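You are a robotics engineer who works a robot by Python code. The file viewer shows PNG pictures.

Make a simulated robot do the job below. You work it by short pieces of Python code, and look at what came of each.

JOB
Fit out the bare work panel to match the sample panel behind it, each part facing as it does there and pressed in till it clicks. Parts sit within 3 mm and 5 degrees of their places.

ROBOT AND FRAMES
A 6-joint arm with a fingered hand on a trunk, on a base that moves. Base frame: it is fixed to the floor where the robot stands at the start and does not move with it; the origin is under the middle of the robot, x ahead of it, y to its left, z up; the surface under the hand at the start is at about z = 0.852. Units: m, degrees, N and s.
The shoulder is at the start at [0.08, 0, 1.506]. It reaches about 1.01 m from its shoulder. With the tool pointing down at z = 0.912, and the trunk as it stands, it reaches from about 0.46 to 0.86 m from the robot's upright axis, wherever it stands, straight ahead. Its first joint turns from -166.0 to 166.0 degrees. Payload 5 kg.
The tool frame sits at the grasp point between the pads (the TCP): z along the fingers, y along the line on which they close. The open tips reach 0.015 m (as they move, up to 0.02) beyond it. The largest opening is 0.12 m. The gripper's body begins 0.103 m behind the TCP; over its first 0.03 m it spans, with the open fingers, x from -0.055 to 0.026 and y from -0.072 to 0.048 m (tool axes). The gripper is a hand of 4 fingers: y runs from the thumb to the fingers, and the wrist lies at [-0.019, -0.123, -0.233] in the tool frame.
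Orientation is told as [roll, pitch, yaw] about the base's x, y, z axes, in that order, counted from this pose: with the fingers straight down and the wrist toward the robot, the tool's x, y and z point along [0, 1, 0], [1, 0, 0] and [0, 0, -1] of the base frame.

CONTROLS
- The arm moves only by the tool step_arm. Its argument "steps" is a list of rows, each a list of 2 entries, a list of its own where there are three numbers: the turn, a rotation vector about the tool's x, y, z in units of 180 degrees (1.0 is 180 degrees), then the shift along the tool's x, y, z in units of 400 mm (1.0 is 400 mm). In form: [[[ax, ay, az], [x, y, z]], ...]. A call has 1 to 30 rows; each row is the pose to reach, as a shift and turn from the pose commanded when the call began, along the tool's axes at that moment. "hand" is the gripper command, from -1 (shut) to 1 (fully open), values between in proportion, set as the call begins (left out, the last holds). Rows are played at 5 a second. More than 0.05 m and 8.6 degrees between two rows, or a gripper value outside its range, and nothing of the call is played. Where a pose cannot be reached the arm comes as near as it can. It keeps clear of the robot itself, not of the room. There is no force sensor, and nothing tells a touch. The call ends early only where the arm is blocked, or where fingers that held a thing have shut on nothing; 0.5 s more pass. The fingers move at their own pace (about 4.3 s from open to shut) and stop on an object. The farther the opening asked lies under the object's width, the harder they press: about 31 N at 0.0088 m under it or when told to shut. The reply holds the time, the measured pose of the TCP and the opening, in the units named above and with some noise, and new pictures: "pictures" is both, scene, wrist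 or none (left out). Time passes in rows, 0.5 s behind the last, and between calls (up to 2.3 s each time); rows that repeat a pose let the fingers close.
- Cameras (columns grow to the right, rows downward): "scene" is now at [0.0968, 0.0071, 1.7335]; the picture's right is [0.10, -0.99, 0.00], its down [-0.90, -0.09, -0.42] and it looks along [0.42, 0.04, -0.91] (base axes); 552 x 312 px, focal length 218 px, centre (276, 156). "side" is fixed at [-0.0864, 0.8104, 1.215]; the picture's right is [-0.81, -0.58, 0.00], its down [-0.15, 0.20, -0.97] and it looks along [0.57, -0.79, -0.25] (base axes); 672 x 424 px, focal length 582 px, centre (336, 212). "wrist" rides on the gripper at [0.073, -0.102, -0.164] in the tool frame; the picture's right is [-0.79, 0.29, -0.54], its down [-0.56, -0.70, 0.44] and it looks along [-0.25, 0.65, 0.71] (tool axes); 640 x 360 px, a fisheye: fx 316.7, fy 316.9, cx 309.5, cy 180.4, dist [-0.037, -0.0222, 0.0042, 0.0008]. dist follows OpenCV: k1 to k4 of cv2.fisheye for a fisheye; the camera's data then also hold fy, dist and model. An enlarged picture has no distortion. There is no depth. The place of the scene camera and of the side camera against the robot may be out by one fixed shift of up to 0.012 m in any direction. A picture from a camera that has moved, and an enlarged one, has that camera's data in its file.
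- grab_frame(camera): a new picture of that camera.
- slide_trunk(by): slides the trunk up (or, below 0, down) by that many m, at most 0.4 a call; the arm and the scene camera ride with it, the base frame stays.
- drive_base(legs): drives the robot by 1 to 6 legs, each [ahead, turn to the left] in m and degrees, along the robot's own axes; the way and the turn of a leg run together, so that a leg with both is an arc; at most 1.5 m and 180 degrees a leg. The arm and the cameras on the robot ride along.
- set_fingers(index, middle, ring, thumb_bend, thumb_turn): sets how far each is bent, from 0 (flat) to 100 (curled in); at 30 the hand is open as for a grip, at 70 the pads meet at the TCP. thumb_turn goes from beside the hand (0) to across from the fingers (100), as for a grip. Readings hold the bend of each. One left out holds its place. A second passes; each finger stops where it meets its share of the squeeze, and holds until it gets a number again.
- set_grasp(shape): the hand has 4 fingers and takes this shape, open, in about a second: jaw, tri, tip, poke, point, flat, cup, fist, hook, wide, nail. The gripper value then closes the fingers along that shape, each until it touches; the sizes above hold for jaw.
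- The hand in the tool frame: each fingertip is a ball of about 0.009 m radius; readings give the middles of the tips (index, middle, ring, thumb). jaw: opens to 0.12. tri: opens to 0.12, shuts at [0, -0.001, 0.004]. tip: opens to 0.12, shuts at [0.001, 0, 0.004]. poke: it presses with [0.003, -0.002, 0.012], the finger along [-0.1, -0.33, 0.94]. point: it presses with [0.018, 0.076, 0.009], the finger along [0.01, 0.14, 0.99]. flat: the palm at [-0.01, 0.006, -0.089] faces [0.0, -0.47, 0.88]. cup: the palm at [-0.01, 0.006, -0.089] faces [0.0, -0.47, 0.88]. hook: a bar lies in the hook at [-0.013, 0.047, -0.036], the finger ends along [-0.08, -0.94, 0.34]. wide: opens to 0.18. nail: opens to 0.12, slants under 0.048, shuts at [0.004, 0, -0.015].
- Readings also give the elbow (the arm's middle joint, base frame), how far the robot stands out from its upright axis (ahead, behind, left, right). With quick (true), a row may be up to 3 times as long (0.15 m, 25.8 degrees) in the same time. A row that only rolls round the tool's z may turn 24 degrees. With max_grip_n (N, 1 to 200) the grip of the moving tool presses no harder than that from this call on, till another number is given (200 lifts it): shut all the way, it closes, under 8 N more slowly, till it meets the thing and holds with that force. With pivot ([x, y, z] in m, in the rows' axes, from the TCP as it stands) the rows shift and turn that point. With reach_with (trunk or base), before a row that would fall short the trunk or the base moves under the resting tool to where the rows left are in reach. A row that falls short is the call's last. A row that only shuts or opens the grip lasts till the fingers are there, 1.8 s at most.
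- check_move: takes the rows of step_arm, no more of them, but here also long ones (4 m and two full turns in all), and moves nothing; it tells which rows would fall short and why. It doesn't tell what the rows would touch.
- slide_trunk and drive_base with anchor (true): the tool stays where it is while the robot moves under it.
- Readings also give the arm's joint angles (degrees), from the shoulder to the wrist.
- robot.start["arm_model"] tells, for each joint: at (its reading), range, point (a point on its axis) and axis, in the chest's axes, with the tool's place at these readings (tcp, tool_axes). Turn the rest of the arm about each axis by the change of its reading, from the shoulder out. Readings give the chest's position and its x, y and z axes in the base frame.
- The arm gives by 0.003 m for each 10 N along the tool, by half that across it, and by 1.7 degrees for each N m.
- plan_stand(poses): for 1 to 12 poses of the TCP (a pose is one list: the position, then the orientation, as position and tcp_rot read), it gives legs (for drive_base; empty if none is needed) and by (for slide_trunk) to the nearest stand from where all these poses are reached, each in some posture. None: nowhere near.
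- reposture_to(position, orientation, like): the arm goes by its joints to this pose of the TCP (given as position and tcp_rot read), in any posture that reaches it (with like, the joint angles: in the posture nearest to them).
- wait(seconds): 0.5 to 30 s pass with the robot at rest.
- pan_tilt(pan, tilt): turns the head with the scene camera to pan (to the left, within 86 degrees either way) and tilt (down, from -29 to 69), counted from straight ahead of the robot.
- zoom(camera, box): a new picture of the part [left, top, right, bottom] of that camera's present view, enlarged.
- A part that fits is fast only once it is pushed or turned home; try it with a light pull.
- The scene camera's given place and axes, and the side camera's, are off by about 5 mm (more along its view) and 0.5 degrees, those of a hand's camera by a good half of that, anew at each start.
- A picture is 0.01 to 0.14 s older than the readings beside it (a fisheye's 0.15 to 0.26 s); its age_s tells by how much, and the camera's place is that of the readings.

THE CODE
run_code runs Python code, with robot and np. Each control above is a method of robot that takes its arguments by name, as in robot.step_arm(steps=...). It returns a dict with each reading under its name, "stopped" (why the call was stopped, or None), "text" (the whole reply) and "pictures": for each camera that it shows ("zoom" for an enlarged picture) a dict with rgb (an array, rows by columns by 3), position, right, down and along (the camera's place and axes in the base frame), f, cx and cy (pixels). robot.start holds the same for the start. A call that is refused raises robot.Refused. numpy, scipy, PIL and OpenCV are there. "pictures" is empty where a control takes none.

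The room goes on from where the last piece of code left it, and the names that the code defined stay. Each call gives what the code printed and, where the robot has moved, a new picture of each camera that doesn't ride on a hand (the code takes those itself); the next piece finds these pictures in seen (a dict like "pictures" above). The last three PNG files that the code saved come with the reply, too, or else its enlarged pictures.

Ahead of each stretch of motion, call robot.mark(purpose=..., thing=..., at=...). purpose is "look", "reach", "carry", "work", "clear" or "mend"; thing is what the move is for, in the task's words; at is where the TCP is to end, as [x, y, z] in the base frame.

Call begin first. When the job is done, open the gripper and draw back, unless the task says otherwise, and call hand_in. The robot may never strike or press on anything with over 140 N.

Request:
begin()

```text
The code runs in /workdir/runs/start0.
t: 0.0
position: [0.6676, 0.2554, 1.1172]
tcp_rot: [0.0, 0.0, -0.1]
finger_gap: 0.1194
shape: jaw
bend: [30.0, 30.0, 30.0, 30.0, 97.0]
fingertips: [[0.0088, 0.0682, 0.0041], [-0.0145, 0.0689, 0.0044], [-0.0357, 0.0689, 0.0001], [-0.0004, -0.069, 0.0013]]
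joint angles: [-26.9, 29.0, 0.0, 99.7, -15.8, -94.6, 20.7]
elbow: [0.2885, 0.1073, 1.17]
trunk travel left (down, up): [-0.785, 0.055]
robot x, y, heading: [0.0002, -0.0014, 0.2]
stands out: [0.76, 0.296, 0.346, 0.338]
chest position: [0.0005, 0.0004, 1.506]
chest axes: [[1.0, 0.0, -0.0001], [0.0, 1.0, -0.0001], [0.0001, 0.0001, 1.0]]
head pan, tilt: [6.0, 65.2]
at 0 s; pictures: scene, side
```

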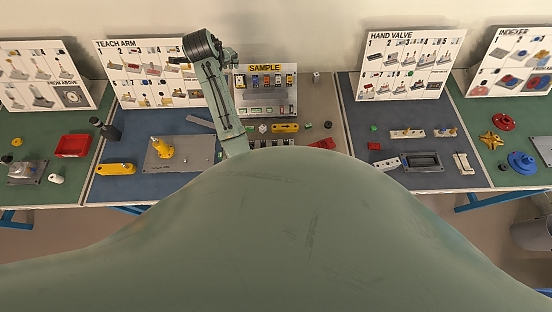

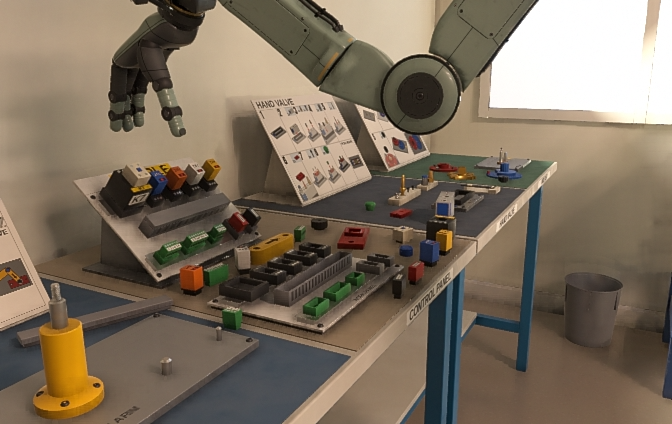

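```python
print(robot.start.keys())
print(robot.start['arm_model'])
for k,v in robot.start['pictures'].items():
    print(k,{a:b for a,b in v.items() if a!='rgb'})
from PIL import Image
def save(p,name):
    Image.fromarray(np.asarray(p['rgb']).astype(np.uint8)).save(name)
r=robot.zoom(camera='scene',box=[220,55,320,125]); save(r['pictures']['zoom'],'a.png'); print(r['text'])
r=robot.zoom(camera='side',box=[70,140,290,300]); save(r['pictures']['zoom'],'b.png')
r=robot.zoom(camera='side',box=[170,180,470,350]); save(r['pictures']['zoom'],'c.png')
print({a:b for a,b in r['pictures']['zoom'].items() if a!='rgb'}, r['pictures']['zoom']['rgb'].shape)
```

```text
dict_keys(['stopped', 'text', 't', 'position', 'tcp_rot', 'finger_gap', 'shape', 'bend', 'fingertips', 'joint angles', 'elbow', 'trunk travel left (down, up)', 'robot x, y, heading', 'stands out', 'chest position', 'chest axes', 'head pan, tilt', 'pictures', 'arm_model'])
{'at': [-26.88, 29.03, 0.0, 99.67, -15.83, -94.61, 20.74], 'range': [[-164.0, 164.0], [-66.0, 124.0], [0.0, 0.0], [2.0, 147.0], [-164.0, 164.0], [-115.0, 115.0], [-172.0, 172.0]], 'point': [[0.0799, -0.0001, 0.1051], [0.0799, -0.0001, 0.0001], [0.1327, 0.0267, -0.1067], [0.2863, 0.1045, -0.3371], [0.3836, 0.1539, -0.2992], [0.5445, 0.2354, -0.1547], [0.5866, 0.2354, -0.2106]], 'axis': [[0.0001, 0.0001, -1.0], [0.4522, -0.8919, 0.0], [0.0, 0.0, 0.0], [0.4522, -0.8919, 0.0], [0.696, 0.3528, 0.6254], [0.2829, -0.9353, 0.2128], [0.6019, 0.0003, -0.7986]], 'slides': [False, False, False, False, False, False, False], 'tcp': [0.6674, 0.2549, -0.3877], 'tool_axes': [[-0.0001, 1.0, 0.0003], [1.0, 0.0001, 0.0001], [0.0001, 0.0003, -1.0]]}
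scene {'position': array([0.0968, 0.0071, 1.7335]), 'right': array([ 1.039e-01, -9.946e-01,  1.000e-04]), 'down': array([-0.9026, -0.0943, -0.4199]), 'along': array([ 0.4177,  0.0436, -0.9075]), 'f': 218.2, 'cx': 276.0, 'cy': 156.0, 'age_s': 0.048}
wrist {'position': array([0.5677, 0.3291, 1.2813]), 'right': array([ 0.289 , -0.7898,  0.5411]), 'down': array([-0.7005, -0.5597, -0.4428]), 'along': array([ 0.6525, -0.251 , -0.715 ]), 'f': 316.7, 'cx': 309.5, 'cy': 180.4, 'fy': 316.9, 'dist': array([-0.037 , -0.0222,  0.0042,  0.0008]), 'model': 'fisheye', 'age_s': 0.181}
side {'position': array([-0.0864,  0.8104,  1.215 ]), 'right': array([-0.8117, -0.5841,  0.    ]), 'down': array([-0.1472,  0.2046, -0.9677]), 'along': array([ 0.5652, -0.7855, -0.2521]), 'f': 582.5, 'cx': 336.0, 'cy': 212.0, 'age_s': 0.055}
4.46 times; it has an f, cx and cy of its own
{'position': array([-0.0864,  0.8104,  1.215 ]), 'right': array([-0.8117, -0.5841,  0.    ]), 'down': array([-0.1472,  0.2046, -0.9677]), 'along': array([ 0.5652, -0.7855, -0.2521]), 'f': 1304.7, 'cx': 371.8, 'cy': 93.3, 'age_s': 0.055} (424, 672, 3)
at 0 s; pictures: a.png, b.png, c.png
```

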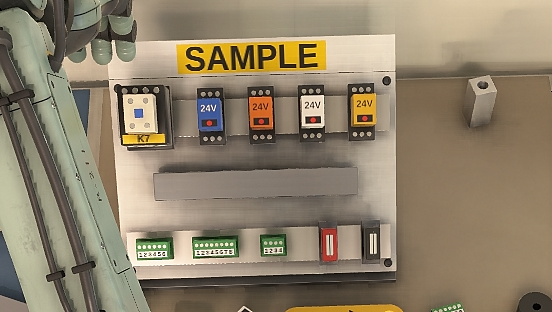

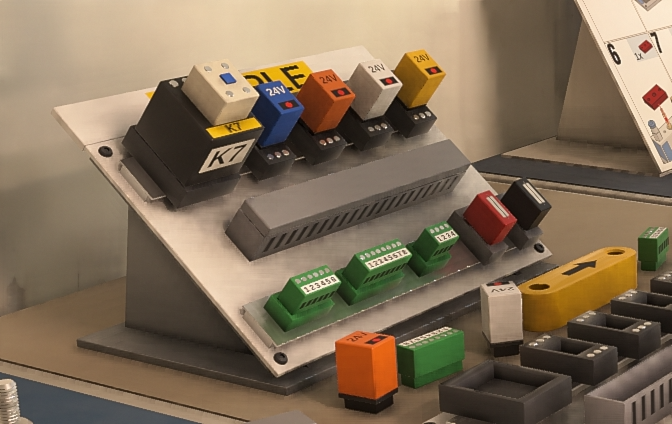

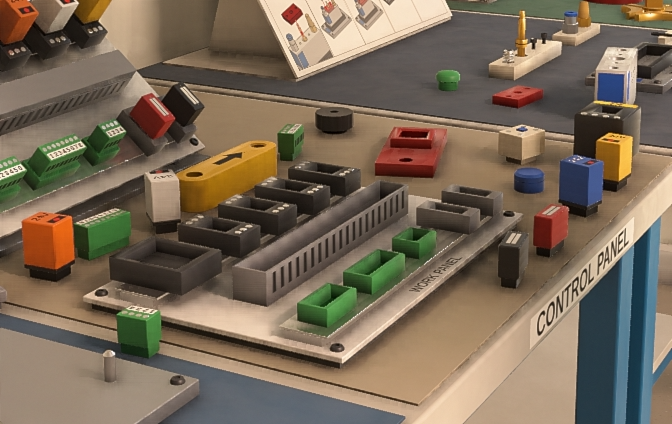

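```python
r=robot.zoom(camera='scene',box=[170,95,270,155]); save(r['pictures']['zoom'],'a.png')
r=robot.zoom(camera='scene',box=[245,105,345,165]); save(r['pictures']['zoom'],'b.png')
r=robot.grab_frame(camera='wrist'); save(r['pictures']['wrist'],'c.png')
```

```text
at 0 s; pictures: a.png, b.png, c.png
```

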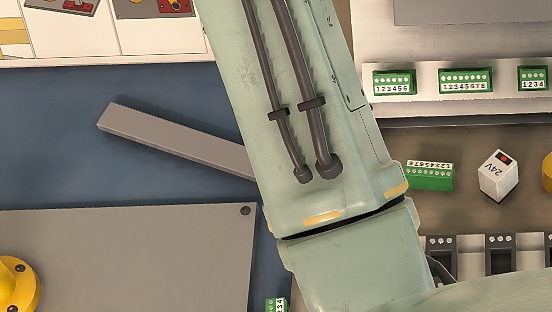

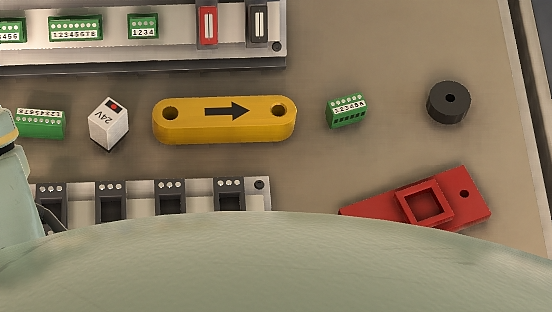

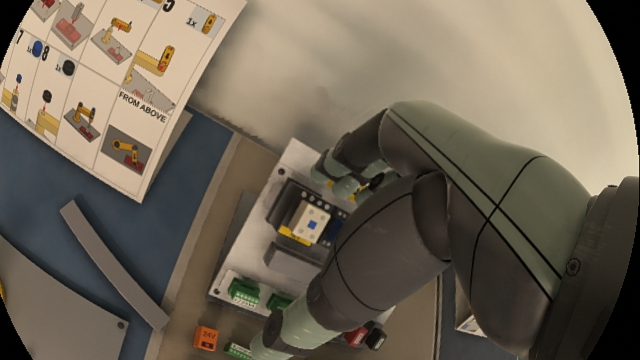

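```python
r=robot.zoom(camera='side',box=[370,180,482,260]); save(r['pictures']['zoom'],'a.png')
r=robot.zoom(camera='side',box=[350,230,462,305]); save(r['pictures']['zoom'],'b.png')
r=robot.zoom(camera='side',box=[165,235,297,335]); save(r['pictures']['zoom'],'c.png')
```

```text
at 0 s; pictures: a.png, b.png, c.png
```

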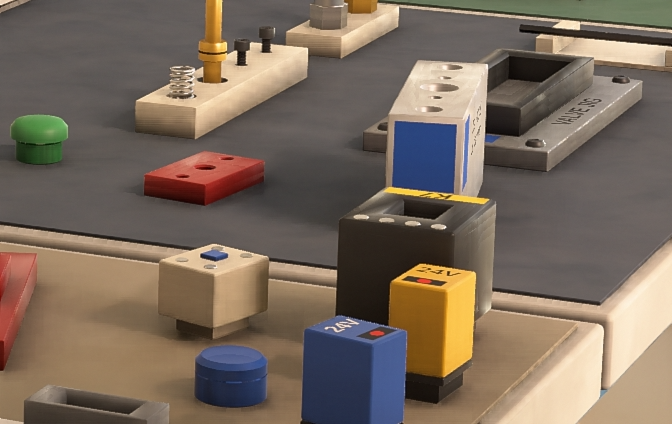

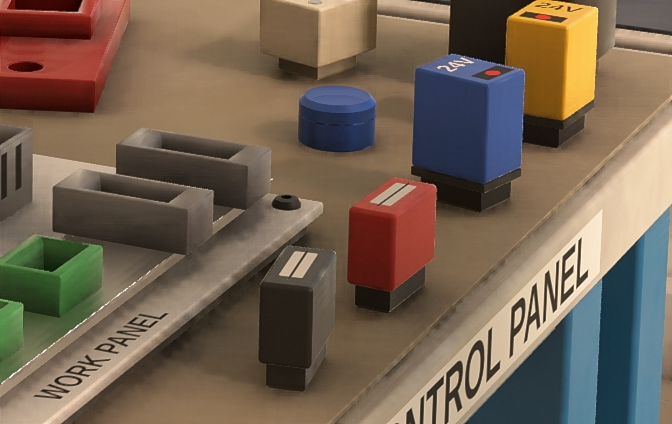

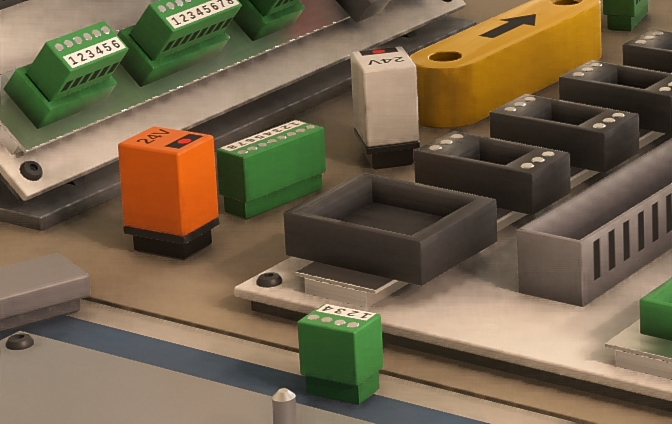

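```python
import cv2
from scipy.spatial.transform import Rotation as Rot
np.set_printoptions(precision=4,suppress=True,linewidth=160)
def ray(p,u,v):
    if p.get('model')=='fisheye':
        K=np.array([[p['f'],0,p['cx']],[0,p['fy'],p['cy']],[0,0,1.]])
        x,y=cv2.fisheye.undistortPoints(np.array([[[u,v]]],float),K,np.array(p['dist'],float))[0,0]
    else:
        x=(u-p['cx'])/p['f']; y=(v-p['cy'])/p['f']
    d=np.array(p['along'])+x*np.array(p['right'])+y*np.array(p['down'])
    return np.array(p['position']),d/np.linalg.norm(d)
def onz(p,u,v,z):
    o,d=ray(p,u,v); return o+d*(z-o[2])/d[2]
S0=robot.start['pictures']['scene']; D0=robot.start['pictures']['side']
for n,(u,v) in dict(orange=(191,294),p8=(217,283),white=(244,273),p6=(300,243),p4=(232,329),fblack=(397,298),fred=(416,284),blue=(429,266),yellow=(444,254),cont=(440,243),aux=(403,246),panelFL=(323,334),panelBL=(207,306),panelFR=(403,269),edge=(351,362),edge2=(466,243),cover1=(172,308),cover2=(20,346)).items():
    print(n,onz(D0,u,v,0.852))
for n,(u,v) in dict(white=(264,133),p6=(308,129),edge=(120,205),edge2=(450,190),cover=(188,119)).items():
    print(n,onz(S0,u,v,0.852))
print(robot.start['text'])
print([m for m in dir(robot) if not m.startswith('_')])
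```

```text
orange [0.6114 0.239  0.852 ]
p8 [0.6131 0.1814 0.852 ]
white [0.6099 0.1204 0.852 ]
p6 [ 0.64   -0.0726  0.852 ]
p4 [0.4669 0.29   0.852 ]
fblack [0.335 0.06  0.852]
fred [ 0.3389 -0.0103  0.852 ]
blue [ 0.3617 -0.1027  0.852 ]
yellow [ 0.3693 -0.181   0.852 ]
cont [ 0.4067 -0.2405  0.852 ]
aux [ 0.4585 -0.1786  0.852 ]
panelFL [0.3546 0.228  0.852 ]
panelBL [0.5548 0.2564 0.852 ]
panelFR [ 0.3924 -0.0612  0.852 ]
edge [0.2803 0.2689 0.852 ]
edge2 [ 0.3634 -0.2716  0.852 ]
cover1 [0.5922 0.2924 0.852 ]
cover2 [0.6566 0.488  0.852 ]
white [0.6147 0.1176 0.852 ]
p6 [ 0.658  -0.0862  0.852 ]
edge [0.2206 0.6525 0.852 ]
edge2 [ 0.4229 -0.6854  0.852 ]
cover [0.6542 0.4927 0.852 ]
t: 0.0
position: [0.6676, 0.2554, 1.1172]
tcp_rot: [0.0, 0.0, -0.1]
finger_gap: 0.1194
shape: jaw
bend: [30.0, 30.0, 30.0, 30.0, 97.0]
fingertips: [[0.0088, 0.0682, 0.0041], [-0.0145, 0.0689, 0.0044], [-0.0357, 0.0689, 0.0001], [-0.0004, -0.069, 0.0013]]
joint angles: [-26.9, 29.0, 0.0, 99.7, -15.8, -94.6, 20.7]
elbow: [0.2885, 0.1073, 1.17]
trunk travel left (down, up): [-0.785, 0.055]
robot x, y, heading: [0.0002, -0.0014, 0.2]
stands out: [0.76, 0.296, 0.346, 0.338]
chest position: [0.0005, 0.0004, 1.506]
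chest axes: [[1.0, 0.0, -0.0001], [0.0, 1.0, -0.0001], [0.0001, 0.0001, 1.0]]
head pan, tilt: [6.0, 65.2]
['Refused', 'start']
at 0 s; pictures: none, as the robot has not moved
```

```python
import time, pickle
SZ={'scene':(552,312),'side':(672,424)}
def mosaic(cam,l,t,nx,ny,k=6,n=1):
    W,H=SZ[cam]; w=W/k; h=H/k
    out=None
    for j in range(ny):
        for i in range(nx):
            acc=0
            for _ in range(n):
                p=robot.zoom(camera=cam,box=[l+i*w,t+j*h,l+(i+1)*w,t+(j+1)*h])['pictures']['zoom']
                acc=acc+p['rgb'].astype(float)
            if out is None:
                out=dict(p); out['rgb']=np.zeros((H*ny,W*nx,3),np.uint8)
            else:
                e=(p['cx']+i*W-out['cx'],p['cy']+j*H-out['cy'],p['f']-out['f'])
                if max(map(abs,e))>0.3: print('tile mismatch',i,j,e)
            out['rgb'][j*H:(j+1)*H,i*W:(i+1)*W]=np.clip(acc/n,0,255)
    return out
t0=time.time()
M0=mosaic('scene',170,30,2,3)
print(time.time()-t0,{a:b for a,b in M0.items() if a!='rgb'})
save(M0,'a.png')
MD0=mosaic('side',20,60,4,4)
print(time.time()-t0,{a:b for a,b in MD0.items() if a!='rgb'})
save(MD0,'b.png')
```

```text
2.7376251220703125 {'position': array([0.0968, 0.0071, 1.7335]), 'right': array([ 0.1039, -0.9946,  0.0001]), 'down': array([-0.9026, -0.0943, -0.4199]), 'along': array([ 0.4177,  0.0436, -0.9075]), 'f': 1309.0, 'cx': 636.0, 'cy': 756.0, 'age_s': 0.048}
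tile mismatch 2 0 (0.6000000000001364, 0.0, 0.0)
tile mismatch 3 0 (0.900000000000091, 0.0, 0.0)
tile mismatch 0 1 (0.7000000000000455, 0.39999999999997726, 1.7000000000002728)
tile mismatch 1 1 (0.7000000000000455, 0.39999999999997726, 1.7000000000002728)
tile mismatch 2 1 (0.7000000000000455, 0.39999999999997726, 1.7000000000002728)
tile mismatch 3 1 (0.7000000000000455, 0.39999999999997726, 1.7000000000002728)
tile mismatch 0 2 (0.0, 0.6000000000000227, 0.0)
tile mismatch 1 2 (0.2999999999999545, 0.6000000000000227, 0.0)
tile mismatch 2 2 (0.6000000000001364, 0.6000000000000227, 0.0)
tile mismatch 3 2 (0.900000000000091, 0.6000000000000227, 0.0)
tile mismatch 0 3 (0.0, 0.6000000000000227, 0.0)
tile mismatch 1 3 (0.2999999999999545, 0.6000000000000227, 0.0)
tile mismatch 2 3 (0.6000000000001364, 0.6000000000000227, 0.0)
tile mismatch 3 3 (0.900000000000091, 0.6000000000000227, 0.0)
11.84630560874939 {'position': array([-0.0864,  0.8104,  1.215 ]), 'right': array([-0.8117, -0.5841,  0.    ]), 'down': array([-0.1472,  0.2046, -0.9677]), 'along': array([ 0.5652, -0.7855, -0.2521]), 'f': 3493.1, 'cx': 1895.3, 'cy': 911.6, 'age_s': 0.055}
at 0 s; pictures: a.png
```

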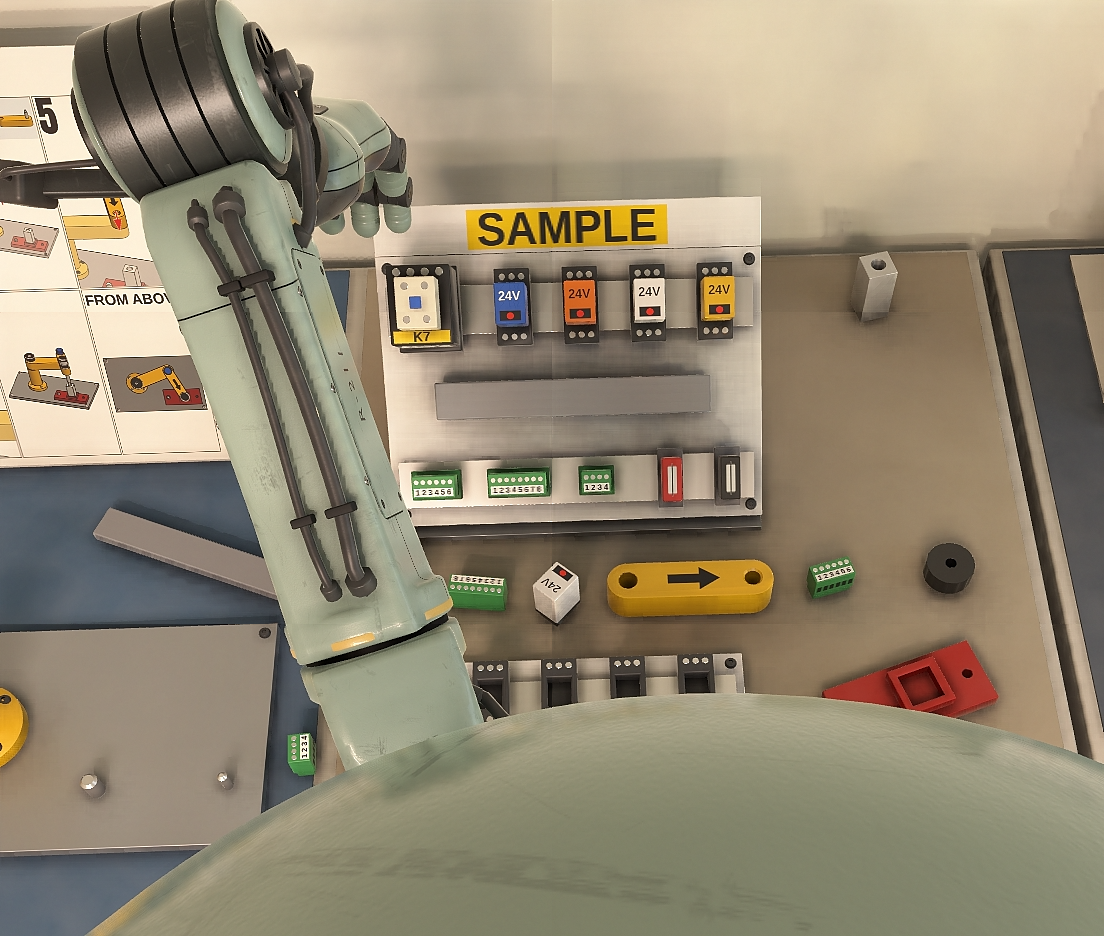

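```python
AM=robot.start['arm_model']
q0=np.array(AM['at']); QR=np.array(AM['range']); PT=np.array(AM['point']); AX=np.array(AM['axis'])
T0=np.eye(4); T0[:3,:3]=np.array(AM['tool_axes']).T; T0[:3,3]=AM['tcp']
IDX=[0,1,3,4,5,6]
def rotm(a,th):
    a=a/np.linalg.norm(a); K=np.array([[0,-a[2],a[1]],[a[2],0,-a[0]],[-a[1],a[0],0]])
    return np.eye(3)+np.sin(th)*K+(1-np.cos(th))*K@K
def fk(q,full=False):
    T=np.eye(4); ps=[];axs=[]
    for i in IDX:
        ps.append(T[:3,:3]@PT[i]+T[:3,3]); axs.append(T[:3,:3]@AX[i])
        R=rotm(AX[i],np.radians(q[i]-q0[i])); M=np.eye(4); M[:3,:3]=R; M[:3,3]=PT[i]-R@PT[i]
        T=T@M
    return (T@T0,np.array(ps),np.array(axs)) if full else T@T0
RB=np.array([[0,1,0],[1,0,0],[0,0,-1.]]).T
def Rof(rpy): return Rot.from_euler('xyz',rpy,degrees=True).as_matrix()@RB
def rpyof(R): return Rot.from_matrix(R@RB.T).as_euler('xyz',degrees=True)
def ik(p,R,q,it=40):
    q=np.array(q,float)
    for _ in range(it):
        T,ps,axs=fk(q,True)
        e=np.r_[p-T[:3,3],Rot.from_matrix(R@T[:3,:3].T).as_rotvec()]
        if np.linalg.norm(e)<1e-4: return q,True
        J=np.r_[np.cross(axs,T[:3,3]-ps).T,axs.T]
        d=np.linalg.solve(J.T@J+1e-5*np.eye(6),J.T@e)
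        m=np.abs(d).max()
        if m>0.3: d*=0.3/m
        q[IDX]+=np.degrees(d)
    return q,False
def margin(q): return min(min(q[i]-QR[i,0],QR[i,1]-q[i]) for i in IDX)
for ch in [1.506,1.42,1.35]:
  print('chest',ch)
  for x in [0.35,0.4,0.45,0.5,0.55,0.6,0.65,0.7,0.75,0.8,0.85]:
    p=np.array([x,0,0.89-ch])
    qq,ok=ik(p,Rof([0,0,0]),q0)
    s=''
    res={}
    for sg in (1,-1):
        q=qq.copy()
        for y in range(0,181,10):
            q2,ok=ik(p,Rof([0,0,sg*y]),q)
            if ok: q=q2
            bad=[i for i in IDX if not QR[i,0]<q2[i]<QR[i,1]]
            res[sg*y]='x' if not ok else ('.' if not bad else str(bad[0]))
    print(x,''.join(res[y]+('|' if y in(-100,-10,0,90) else '') for y in sorted(res)),qq.round(0))
```

```text
chest 1.506
0.35 555555555|.........|.|.........|555555555 [  7. -34.   0. 126.   5. -56.  -9.]
0.4 555555555|.........|.|.........|555555555 [  6. -26.   0. 122.   4. -60.  -6.]
0.45 555555555|.........|.|.........|.55555555 [  4. -19.   0. 118.   3. -62.  -5.]
0.5 55555555.|.........|.|.........|..5555555 [  4. -12.   0. 112.   3. -64.  -4.]
0.55 5555555..|.........|.|.........|...555555 [  3.  -5.   0. 105.   2. -64.  -3.]
0.6 66.......|.........|.|.........|........6 [  3.   2.   0.  98.   2. -63.  -3.]
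0.65 xxxxx....|.........|.|.........|..xxxxxxx [  2.  10.   0.  89.   2. -62.  -3.]
0.7 xxxxxxxx.|.........|.|........x|xxxxxxxxx [  2.  17.   0.  79.   2. -59.  -3.]
0.75 xxxxxxxxx|x........|.|......xxx|xxxxxxxxx [  2.  25.   0.  66.   1. -54.  -2.]
0.8 xxxxxxxxx|xxxx.....|.|....xxxxx|xxxxxxxxx [  2.  35.   0.  50.   2. -48.  -2.]
0.85 xxxxxxxxx|xxxxxxxx.|x|xxxxxxxxx|xxxxxxxxx [  2.  55.   0.  10.   2. -28.  -3.]
chest 1.42
0.35 555555555|55.......|.|.......55|555555555 [  7. -33.   0. 140.   5. -71.  -8.]
0.4 555555555|55.......|.|.......55|555555555 [  6. -24.   0. 136.   3. -75.  -5.]
0.45 555555555|55.......|.|........5|555555555 [  4. -16.   0. 131.   3. -77.  -4.]
0.5 555555555|5........|.|........5|555555555 [  4.  -9.   0. 124.   2. -79.  -3.]
0.55 555555555|5........|.|.........|555555555 [  3.  -2.   0. 117.   2. -79.  -3.]
0.6 555555555|.........|.|.........|.55555555 [  3.   5.   0. 110.   2. -77.  -3.]
0.65 x6555555.|.........|.|.........|......xxx [  2.  11.   0. 101.   2. -76.  -2.]
0.7 xxxxxx...|.........|.|.........|..xxxxxxx [  2.  18.   0.  91.   1. -73.  -2.]
0.75 xxxxxxxx.|.........|.|........x|xxxxxxxxx [  2.  25.   0.  80.   1. -69.  -2.]
0.8 xxxxxxxxx|x........|.|......xxx|xxxxxxxxx [  2.  33.   0.  67.   1. -63.  -2.]
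0.85 xxxxxxxxx|xxxx.....|.|...xxxxxx|xxxxxxxxx [  2.  43.   0.  49.   1. -55.  -2.]
chest 1.35
0.35 555555555|5555.3333|3|33...5555|555555555 [  7. -28.   0. 151.   4. -86.  -6.]
0.4 555555555|5555.....|.|.....5555|555555555 [  6. -19.   0. 146.   3. -89.  -5.]
0.45 555555555|555......|.|......555|555555555 [  4. -11.   0. 140.   3. -91.  -4.]
0.5 555555555|555......|.|......555|555555555 [  4.  -4.   0. 133.   2. -92.  -3.]
0.55 555555555|55.......|.|.......55|555555555 [  3.   2.   0. 125.   2. -91.  -3.]
0.6 555555555|55.......|.|........5|555555555 [  3.   9.   0. 117.   2. -89.  -2.]
0.65 555555555|5........|.|.........|555555555 [  2.  15.   0. 109.   1. -87.  -2.]
0.7 xxxx55555|.........|.|.........|...xxxxxx [  2.  21.   0.  99.   1. -83.  -2.]
0.75 xxxxxxx..|.........|.|.........|xxxxxxxxx [  2.  28.   0.  88.   1. -79.  -2.]
0.8 xxxxxxxxx|.........|.|.......xx|xxxxxxxxx [  2.  35.   0.  76.   1. -74.  -2.]
0.85 xxxxxxxxx|xxx......|.|.....xxxx|xxxxxxxxx [  2.  43.   0.  60.   1. -67.  -2.]
at 0 s; pictures: none, as the robot has not moved
```

```python
W0=robot.grab_frame(camera='wrist')
print(W0.keys(), W0['text'])
WZ0=[robot.zoom(camera='wrist',box=b)['pictures']['zoom'] for b in ([40,180,360,360],[200,120,413,240],[130,240,343,360])]
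for p in WZ0: print({a:b for a,b in p.items() if a!='rgb'})
robot.mark(purpose='reach',thing='parts for the work panel',at=[0.488,0.255,1.03])
r=robot.drive_base(legs=[[-0.18,0]]); print(r['text'])
r=robot.slide_trunk(by=-0.085); print(r['text'])
save(WZ0[0],'a.png')
```

```text
dict_keys(['stopped', 'text', 'taken', 'pictures']) taken
{'position': array([0.5677, 0.3291, 1.2813]), 'right': array([ 0.289 , -0.7898,  0.5411]), 'down': array([-0.7005, -0.5597, -0.4428]), 'along': array([ 0.6525, -0.251 , -0.715 ]), 'f': 354.4, 'cx': 574.4, 'cy': 128.8, 'age_s': 0.181}
{'position': array([0.5677, 0.3291, 1.2813]), 'right': array([ 0.289 , -0.7898,  0.5411]), 'down': array([-0.7005, -0.5597, -0.4428]), 'along': array([ 0.6525, -0.251 , -0.715 ]), 'f': 897.5, 'cx': 329.8, 'cy': 321.0, 'age_s': 0.181}
{'position': array([0.5677, 0.3291, 1.2813]), 'right': array([ 0.289 , -0.7898,  0.5411]), 'down': array([-0.7005, -0.5597, -0.4428]), 'along': array([ 0.6525, -0.251 , -0.715 ]), 'f': 715.2, 'cx': 552.9, 'cy': -25.1, 'age_s': 0.181}
t: 2.0
position: [0.4851, 0.256, 1.1197]
tcp_rot: [0.0, -0.1, -0.1]
finger_gap: 0.1197
shape: jaw
bend: [30.0, 30.0, 30.0, 30.0, 97.0]
fingertips: [[0.0088, 0.0682, 0.0041], [-0.0145, 0.0689, 0.0044], [-0.0357, 0.0689, 0.0001], [-0.0003, -0.0701, 0.0021]]
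joint angles: [-26.9, 29.0, 0.0, 99.7, -15.8, -94.6, 20.7]
elbow: [0.1037, 0.1035, 1.1679]
trunk travel left (down, up): [-0.785, 0.055]
robot x, y, heading: [-0.1801, 0.0015, 0.1]
stands out: [0.758, 0.296, 0.346, 0.338]
chest position: [-0.1817, 0.001, 1.5061]
chest axes: [[1.0, 0.0001, 0.0014], [-0.0001, 1.0, 0.0], [-0.0014, 0.0, 1.0]]
head pan, tilt: [6.0, 65.2]
t: 3.6
position: [0.4864, 0.2553, 1.033]
tcp_rot: [0.0, 0.0, -0.1]
finger_gap: 0.1197
shape: jaw
bend: [30.0, 30.0, 30.0, 30.0, 97.0]
fingertips: [[0.0088, 0.0682, 0.0041], [-0.0145, 0.0689, 0.0044], [-0.0357, 0.0689, 0.0001], [-0.0003, -0.0701, 0.0021]]
joint angles: [-26.9, 29.1, 0.0, 99.7, -15.8, -94.7, 20.7]
elbow: [0.1071, 0.103, 1.0844]
trunk travel left (down, up): [-0.7, 0.14]
robot x, y, heading: [-0.18, 0.0015, 0.1]
stands out: [0.759, 0.296, 0.346, 0.338]
chest position: [-0.1806, 0.0008, 1.4196]
chest axes: [[1.0, 0.0, 0.0003], [0.0, 1.0, 0.0], [-0.0003, 0.0, 1.0]]
head pan, tilt: [6.0, 65.2]
at 4 s; pictures: scene, side, a.png
```

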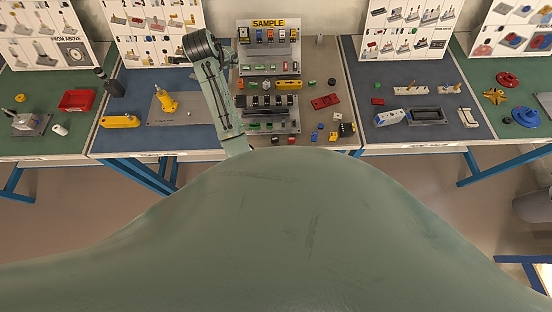

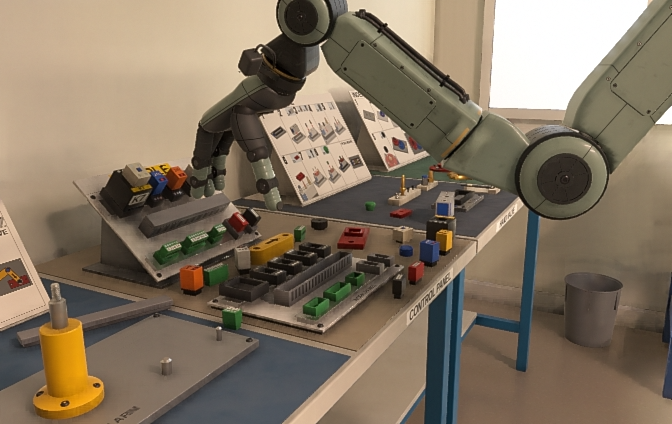

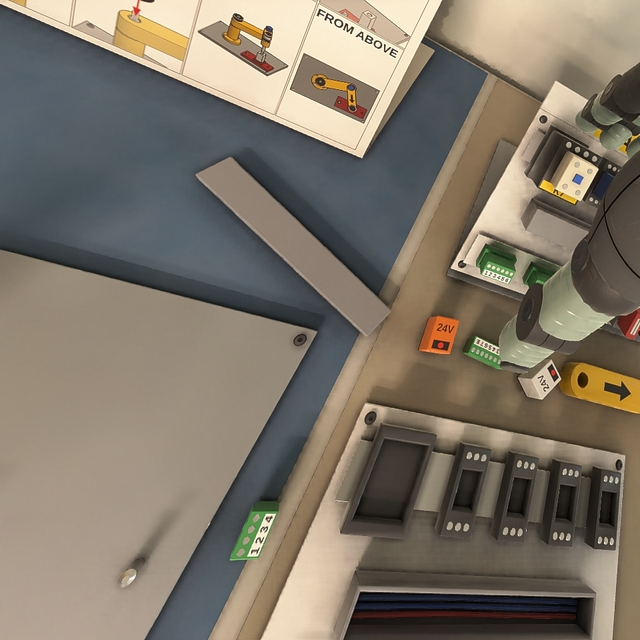

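```python
R1=r
M1=mosaic('scene',185,50,2,2,n=2)
print({a:b for a,b in M1.items() if a!='rgb'})
M1b=mosaic('scene',215,10,1,2,n=1)
save(M1,'a.png'); save(M1b,'b.png')
W1=robot.grab_frame(camera='wrist')['pictures']['wrist']; save(W1,'c.png')
print({a:b for a,b in W1.items() if a!='rgb'})
```

```text
{'position': array([-0.0846,  0.007 ,  1.6484]), 'right': array([ 0.1039, -0.9946,  0.    ]), 'down': array([-0.9025, -0.0943, -0.4203]), 'along': array([ 0.418 ,  0.0437, -0.9074]), 'f': 1309.0, 'cx': 546.0, 'cy': 636.0, 'age_s': 0.03}
{'position': array([0.3853, 0.329 , 1.1976]), 'right': array([ 0.2878, -0.7907,  0.5404]), 'down': array([-0.7001, -0.5588, -0.4446]), 'along': array([ 0.6535, -0.2504, -0.7143]), 'f': 316.7, 'cx': 309.5, 'cy': 180.4, 'fy': 316.9, 'dist': array([-0.037 , -0.0222,  0.0042,  0.0008]), 'model': 'fisheye', 'age_s': 0.196}
at 4 s; pictures: a.png, b.png, c.png
```

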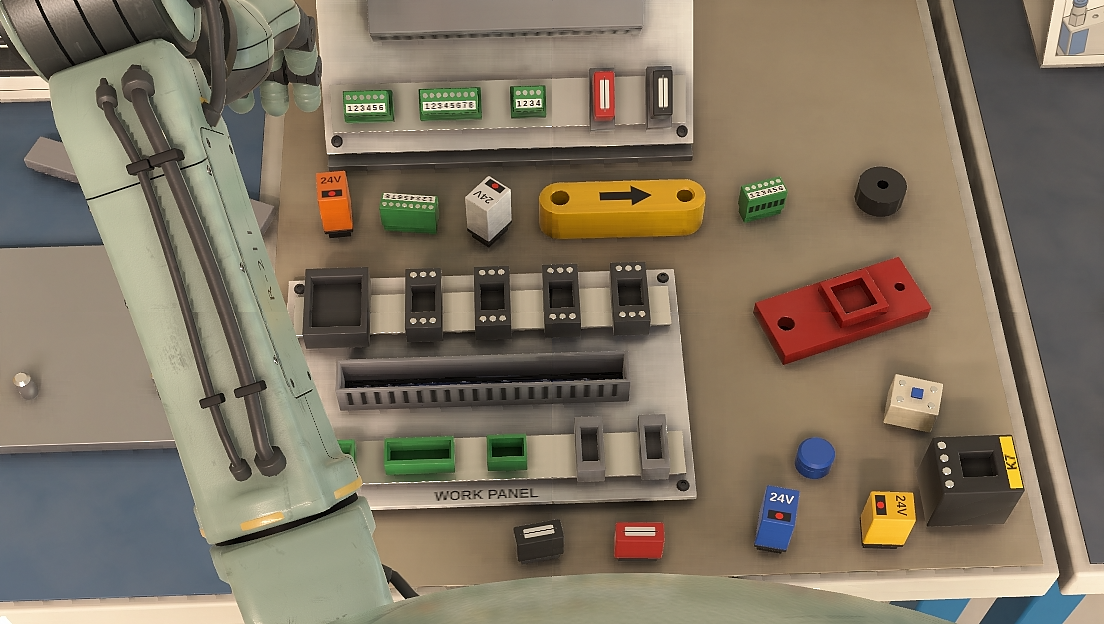

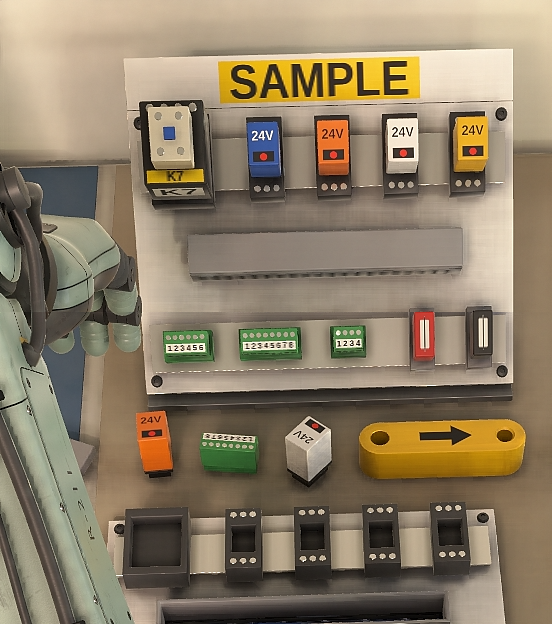

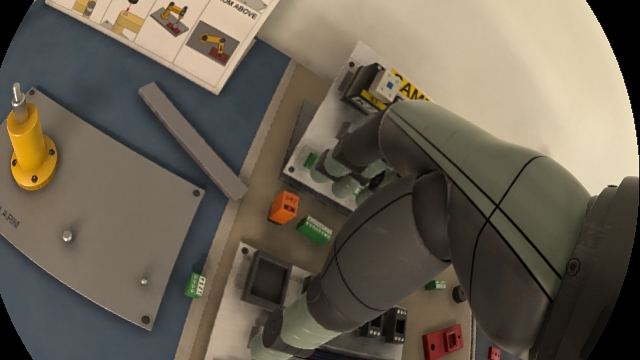

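```python
def Z(cam,box,n=1):
    acc=0
    for _ in range(n):
        p=robot.zoom(camera=cam,box=[float(b) for b in box])['pictures']['zoom']; acc=acc+p['rgb'].astype(float)
    p=dict(p); p['rgb']=np.clip(acc/n,0,255).astype(np.uint8); p['cam']=cam
    return p
WZ1=[Z('wrist',b) for b in ([170,170,350,360],[230,270,430,360],[300,130,400,220])]
for p,n in zip(WZ1,'abc'): save(p,n+'.png'); print(p['rgb'].shape,p['f'],p['cx'],p['cy'])
```

```text
(640, 640, 3) 851.7 494.1 29.9
(640, 640, 3) 837.7 247.6 -94.3
(640, 640, 3) 1951.6 59.1 355.2
at 4 s; pictures: a.png, b.png, c.png
```

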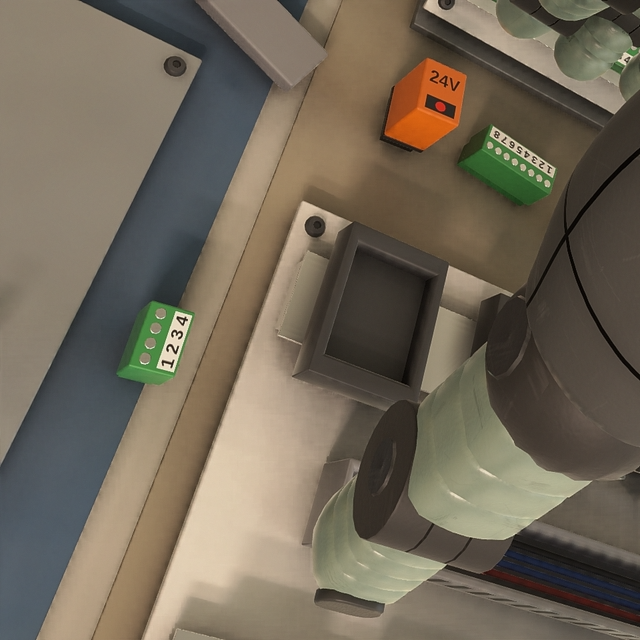

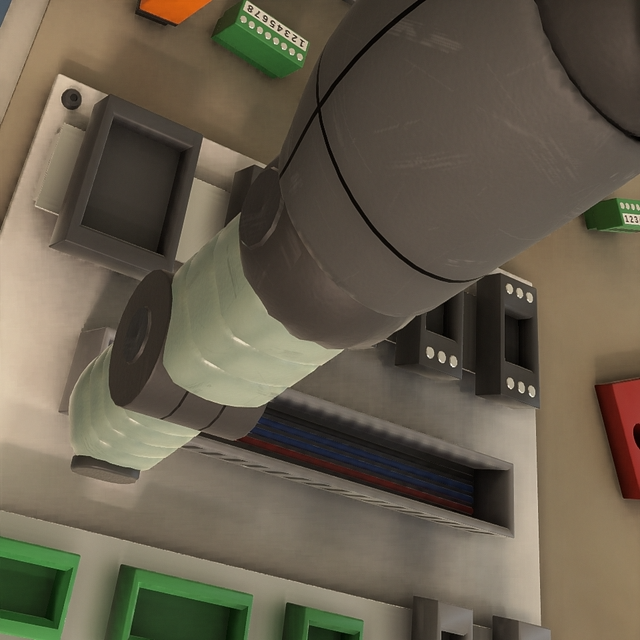

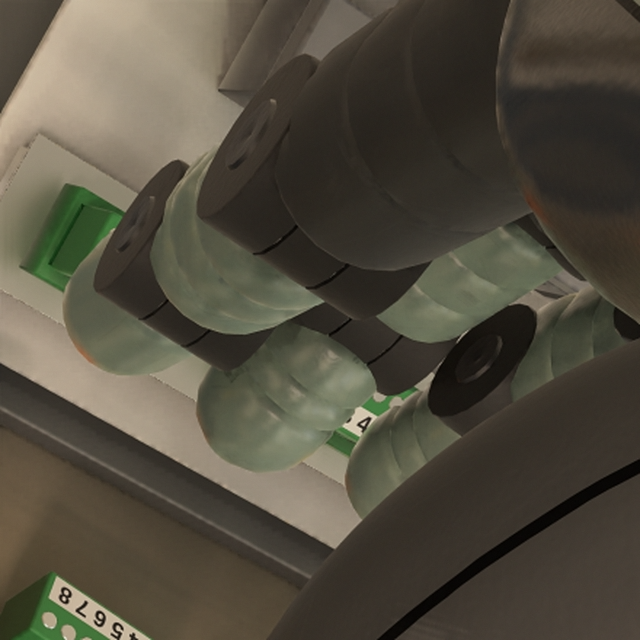

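```python
F0={'scene':1309.0/6,'side':582.47}
def mos(cam,box,k=6,n=1):
    W,H=SZ[cam]; w=W/k; h=H/k
    l,t,r_,b=box
    f=F0[cam]*k; cx=(W/2-l)*k; cy=(H/2-t)*k
    ow,oh=int((r_-l)*k),int((b-t)*k)
    acc=np.zeros((oh,ow,3)); wt=np.zeros((oh,ow,1))
    nx=max(1,int(np.ceil((r_-l-2)/(w-2)))); ny=max(1,int(np.ceil((b-t-2)/(h-2))))
    for y in np.linspace(t,max(t,b-h),ny):
        for x in np.linspace(l,max(l,r_-w),nx):
            x=min(x,W-w); y=min(y,H-h)
            p=Z(cam,[x,y,x+w,y+h],n)
            s=f/p['f']
            # pixel centres at +0.5
            A=np.array([[s,0,cx-s*p['cx']+0.5*s-0.5],[0,s,cy-s*p['cy']+0.5*s-0.5]])
            hh,ww=p['rgb'].shape[:2]
            m=np.minimum.outer(np.minimum(np.arange(hh)+0.1,hh-0.9-np.arange(hh)),np.minimum(np.arange(ww)+0.1,ww-0.9-np.arange(ww))).clip(0,30).astype(np.float32)**2
            im=cv2.warpAffine(p['rgb'].astype(np.float32),A,(ow,oh),flags=cv2.INTER_CUBIC,borderMode=cv2.BORDER_REPLICATE)
            mm=cv2.warpAffine(m,A,(ow,oh))[...,None]
            acc+=im*mm; wt+=mm
    out=dict(p); out.update(f=f,cx=cx,cy=cy,rgb=np.clip(acc/np.maximum(wt,1e-9),0,255).astype(np.uint8))
    return out
DA=mos('side',[165,225,335,340]); save(DA,'a.png')
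DB=mos('side',[285,205,465,340]); save(DB,'b.png')
DC=mos('side',[175,150,290,220]); save(DC,'c.png')
DE=mos('side',[10,285,190,355])
for p in (M0,M1,M1b): p['cam']='scene'
for p in WZ0: p['cam']='wrist'
```

```text
at 4 s; pictures: a.png, b.png, c.png
```

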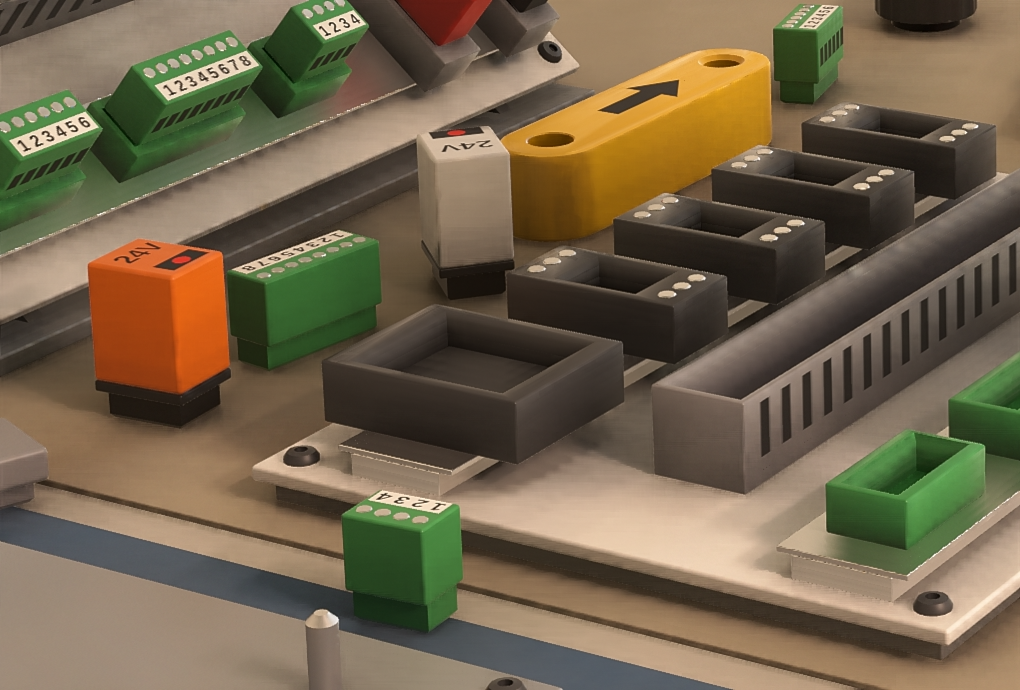

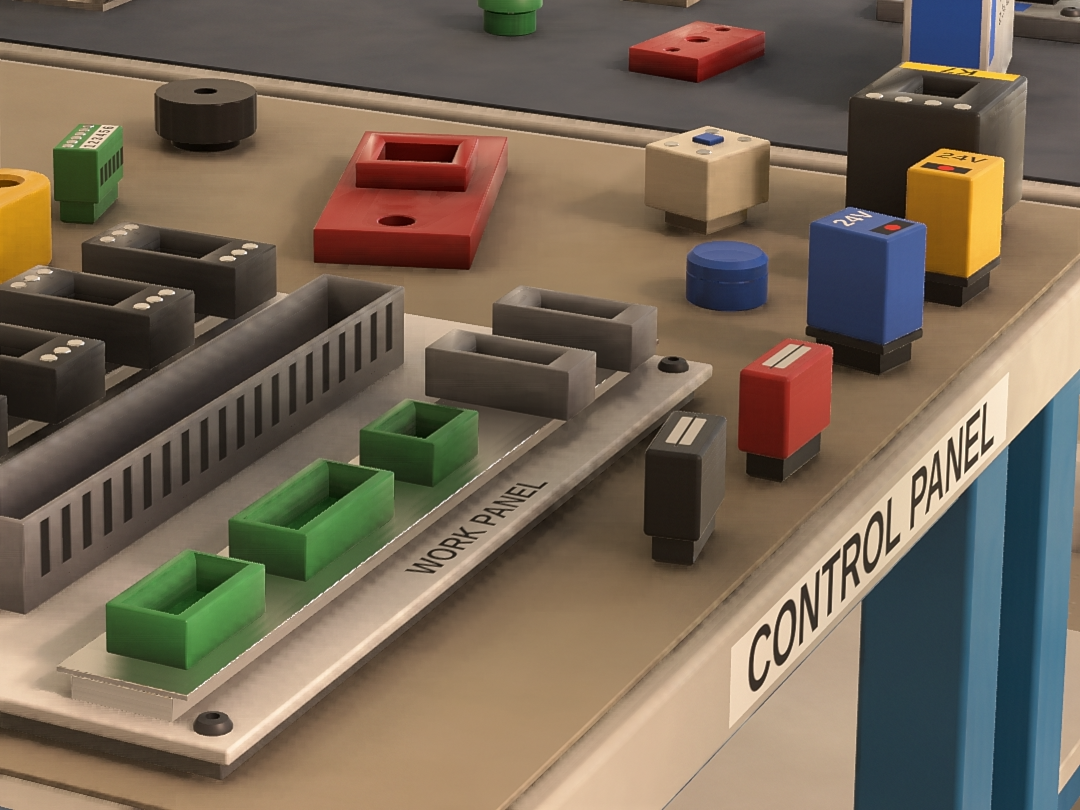

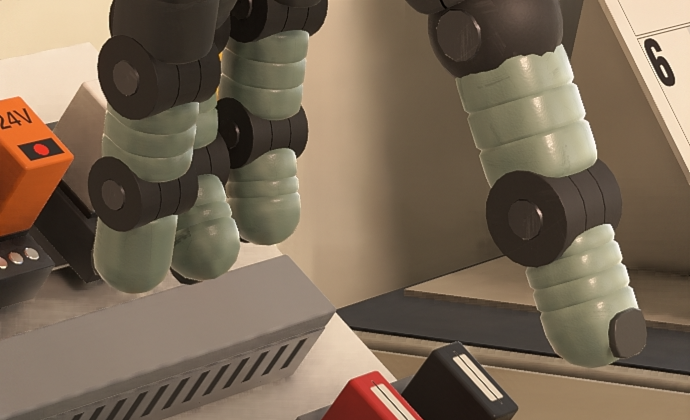

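```python
for i in range(4):
    r=robot.wait(seconds=0.5)
    w=robot.grab_frame(camera='wrist')['pictures']['wrist']; s=robot.grab_frame(camera='scene')['pictures']['scene']
    print(r['t'],r['position'],r['tcp_rot'],r['chest position'],r['joint angles'],r['finger_gap'],r['fingertips'][0],r['fingertips'][3])
    print('   ',w['position'],w['along'],w['right'],s['position'],s['along'])
```

```text
4.1 [0.4865, 0.2561, 1.0323] [0.0, 0.0, -0.1] [-0.1803, 0.0009, 1.4196] [-26.9, 29.1, 0.0, 99.7, -15.8, -94.7, 20.7] 0.1197 [0.0088, 0.0682, 0.0041] [-0.0003, -0.0701, 0.0021]
    [0.3848 0.3291 1.196 ] [ 0.6524 -0.2524 -0.7145] [ 0.2889 -0.7889  0.5424] [-0.0843  0.0071  1.6484] [ 0.4178  0.0436 -0.9075]
4.6 [0.4865, 0.2561, 1.0322] [0.0, 0.0, -0.1] [-0.1802, 0.0009, 1.4196] [-26.9, 29.0, 0.0, 99.7, -15.8, -94.7, 20.7] 0.1197 [0.0088, 0.0682, 0.0041] [-0.0003, -0.0701, 0.0021]
    [0.3848 0.3291 1.1959] [ 0.6523 -0.2524 -0.7146] [ 0.2889 -0.7889  0.5424] [-0.0841  0.0071  1.6484] [ 0.4178  0.0436 -0.9075]
5.1 [0.4866, 0.2561, 1.0321] [0.0, 0.0, -0.1] [-0.1801, 0.0009, 1.4196] [-26.9, 29.0, 0.0, 99.7, -15.8, -94.7, 20.7] 0.1197 [0.0088, 0.0682, 0.0041] [-0.0003, -0.0701, 0.0021]
    [0.3849 0.3291 1.1959] [ 0.6524 -0.2524 -0.7146] [ 0.289  -0.7889  0.5424] [-0.0841  0.0071  1.6484] [ 0.4177  0.0436 -0.9075]
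5.6 [0.4866, 0.2561, 1.0321] [0.0, 0.0, -0.1] [-0.1801, 0.0009, 1.4196] [-26.9, 29.0, 0.0, 99.7, -15.8, -94.7, 20.7] 0.1197 [0.0088, 0.0682, 0.0041] [-0.0003, -0.0701, 0.0021]
    [0.3849 0.3291 1.1958] [ 0.6523 -0.2524 -0.7146] [ 0.289  -0.7889  0.5424] [-0.084   0.0071  1.6484] [ 0.4177  0.0436 -0.9075]
at 6 s; pictures: scene, side
```

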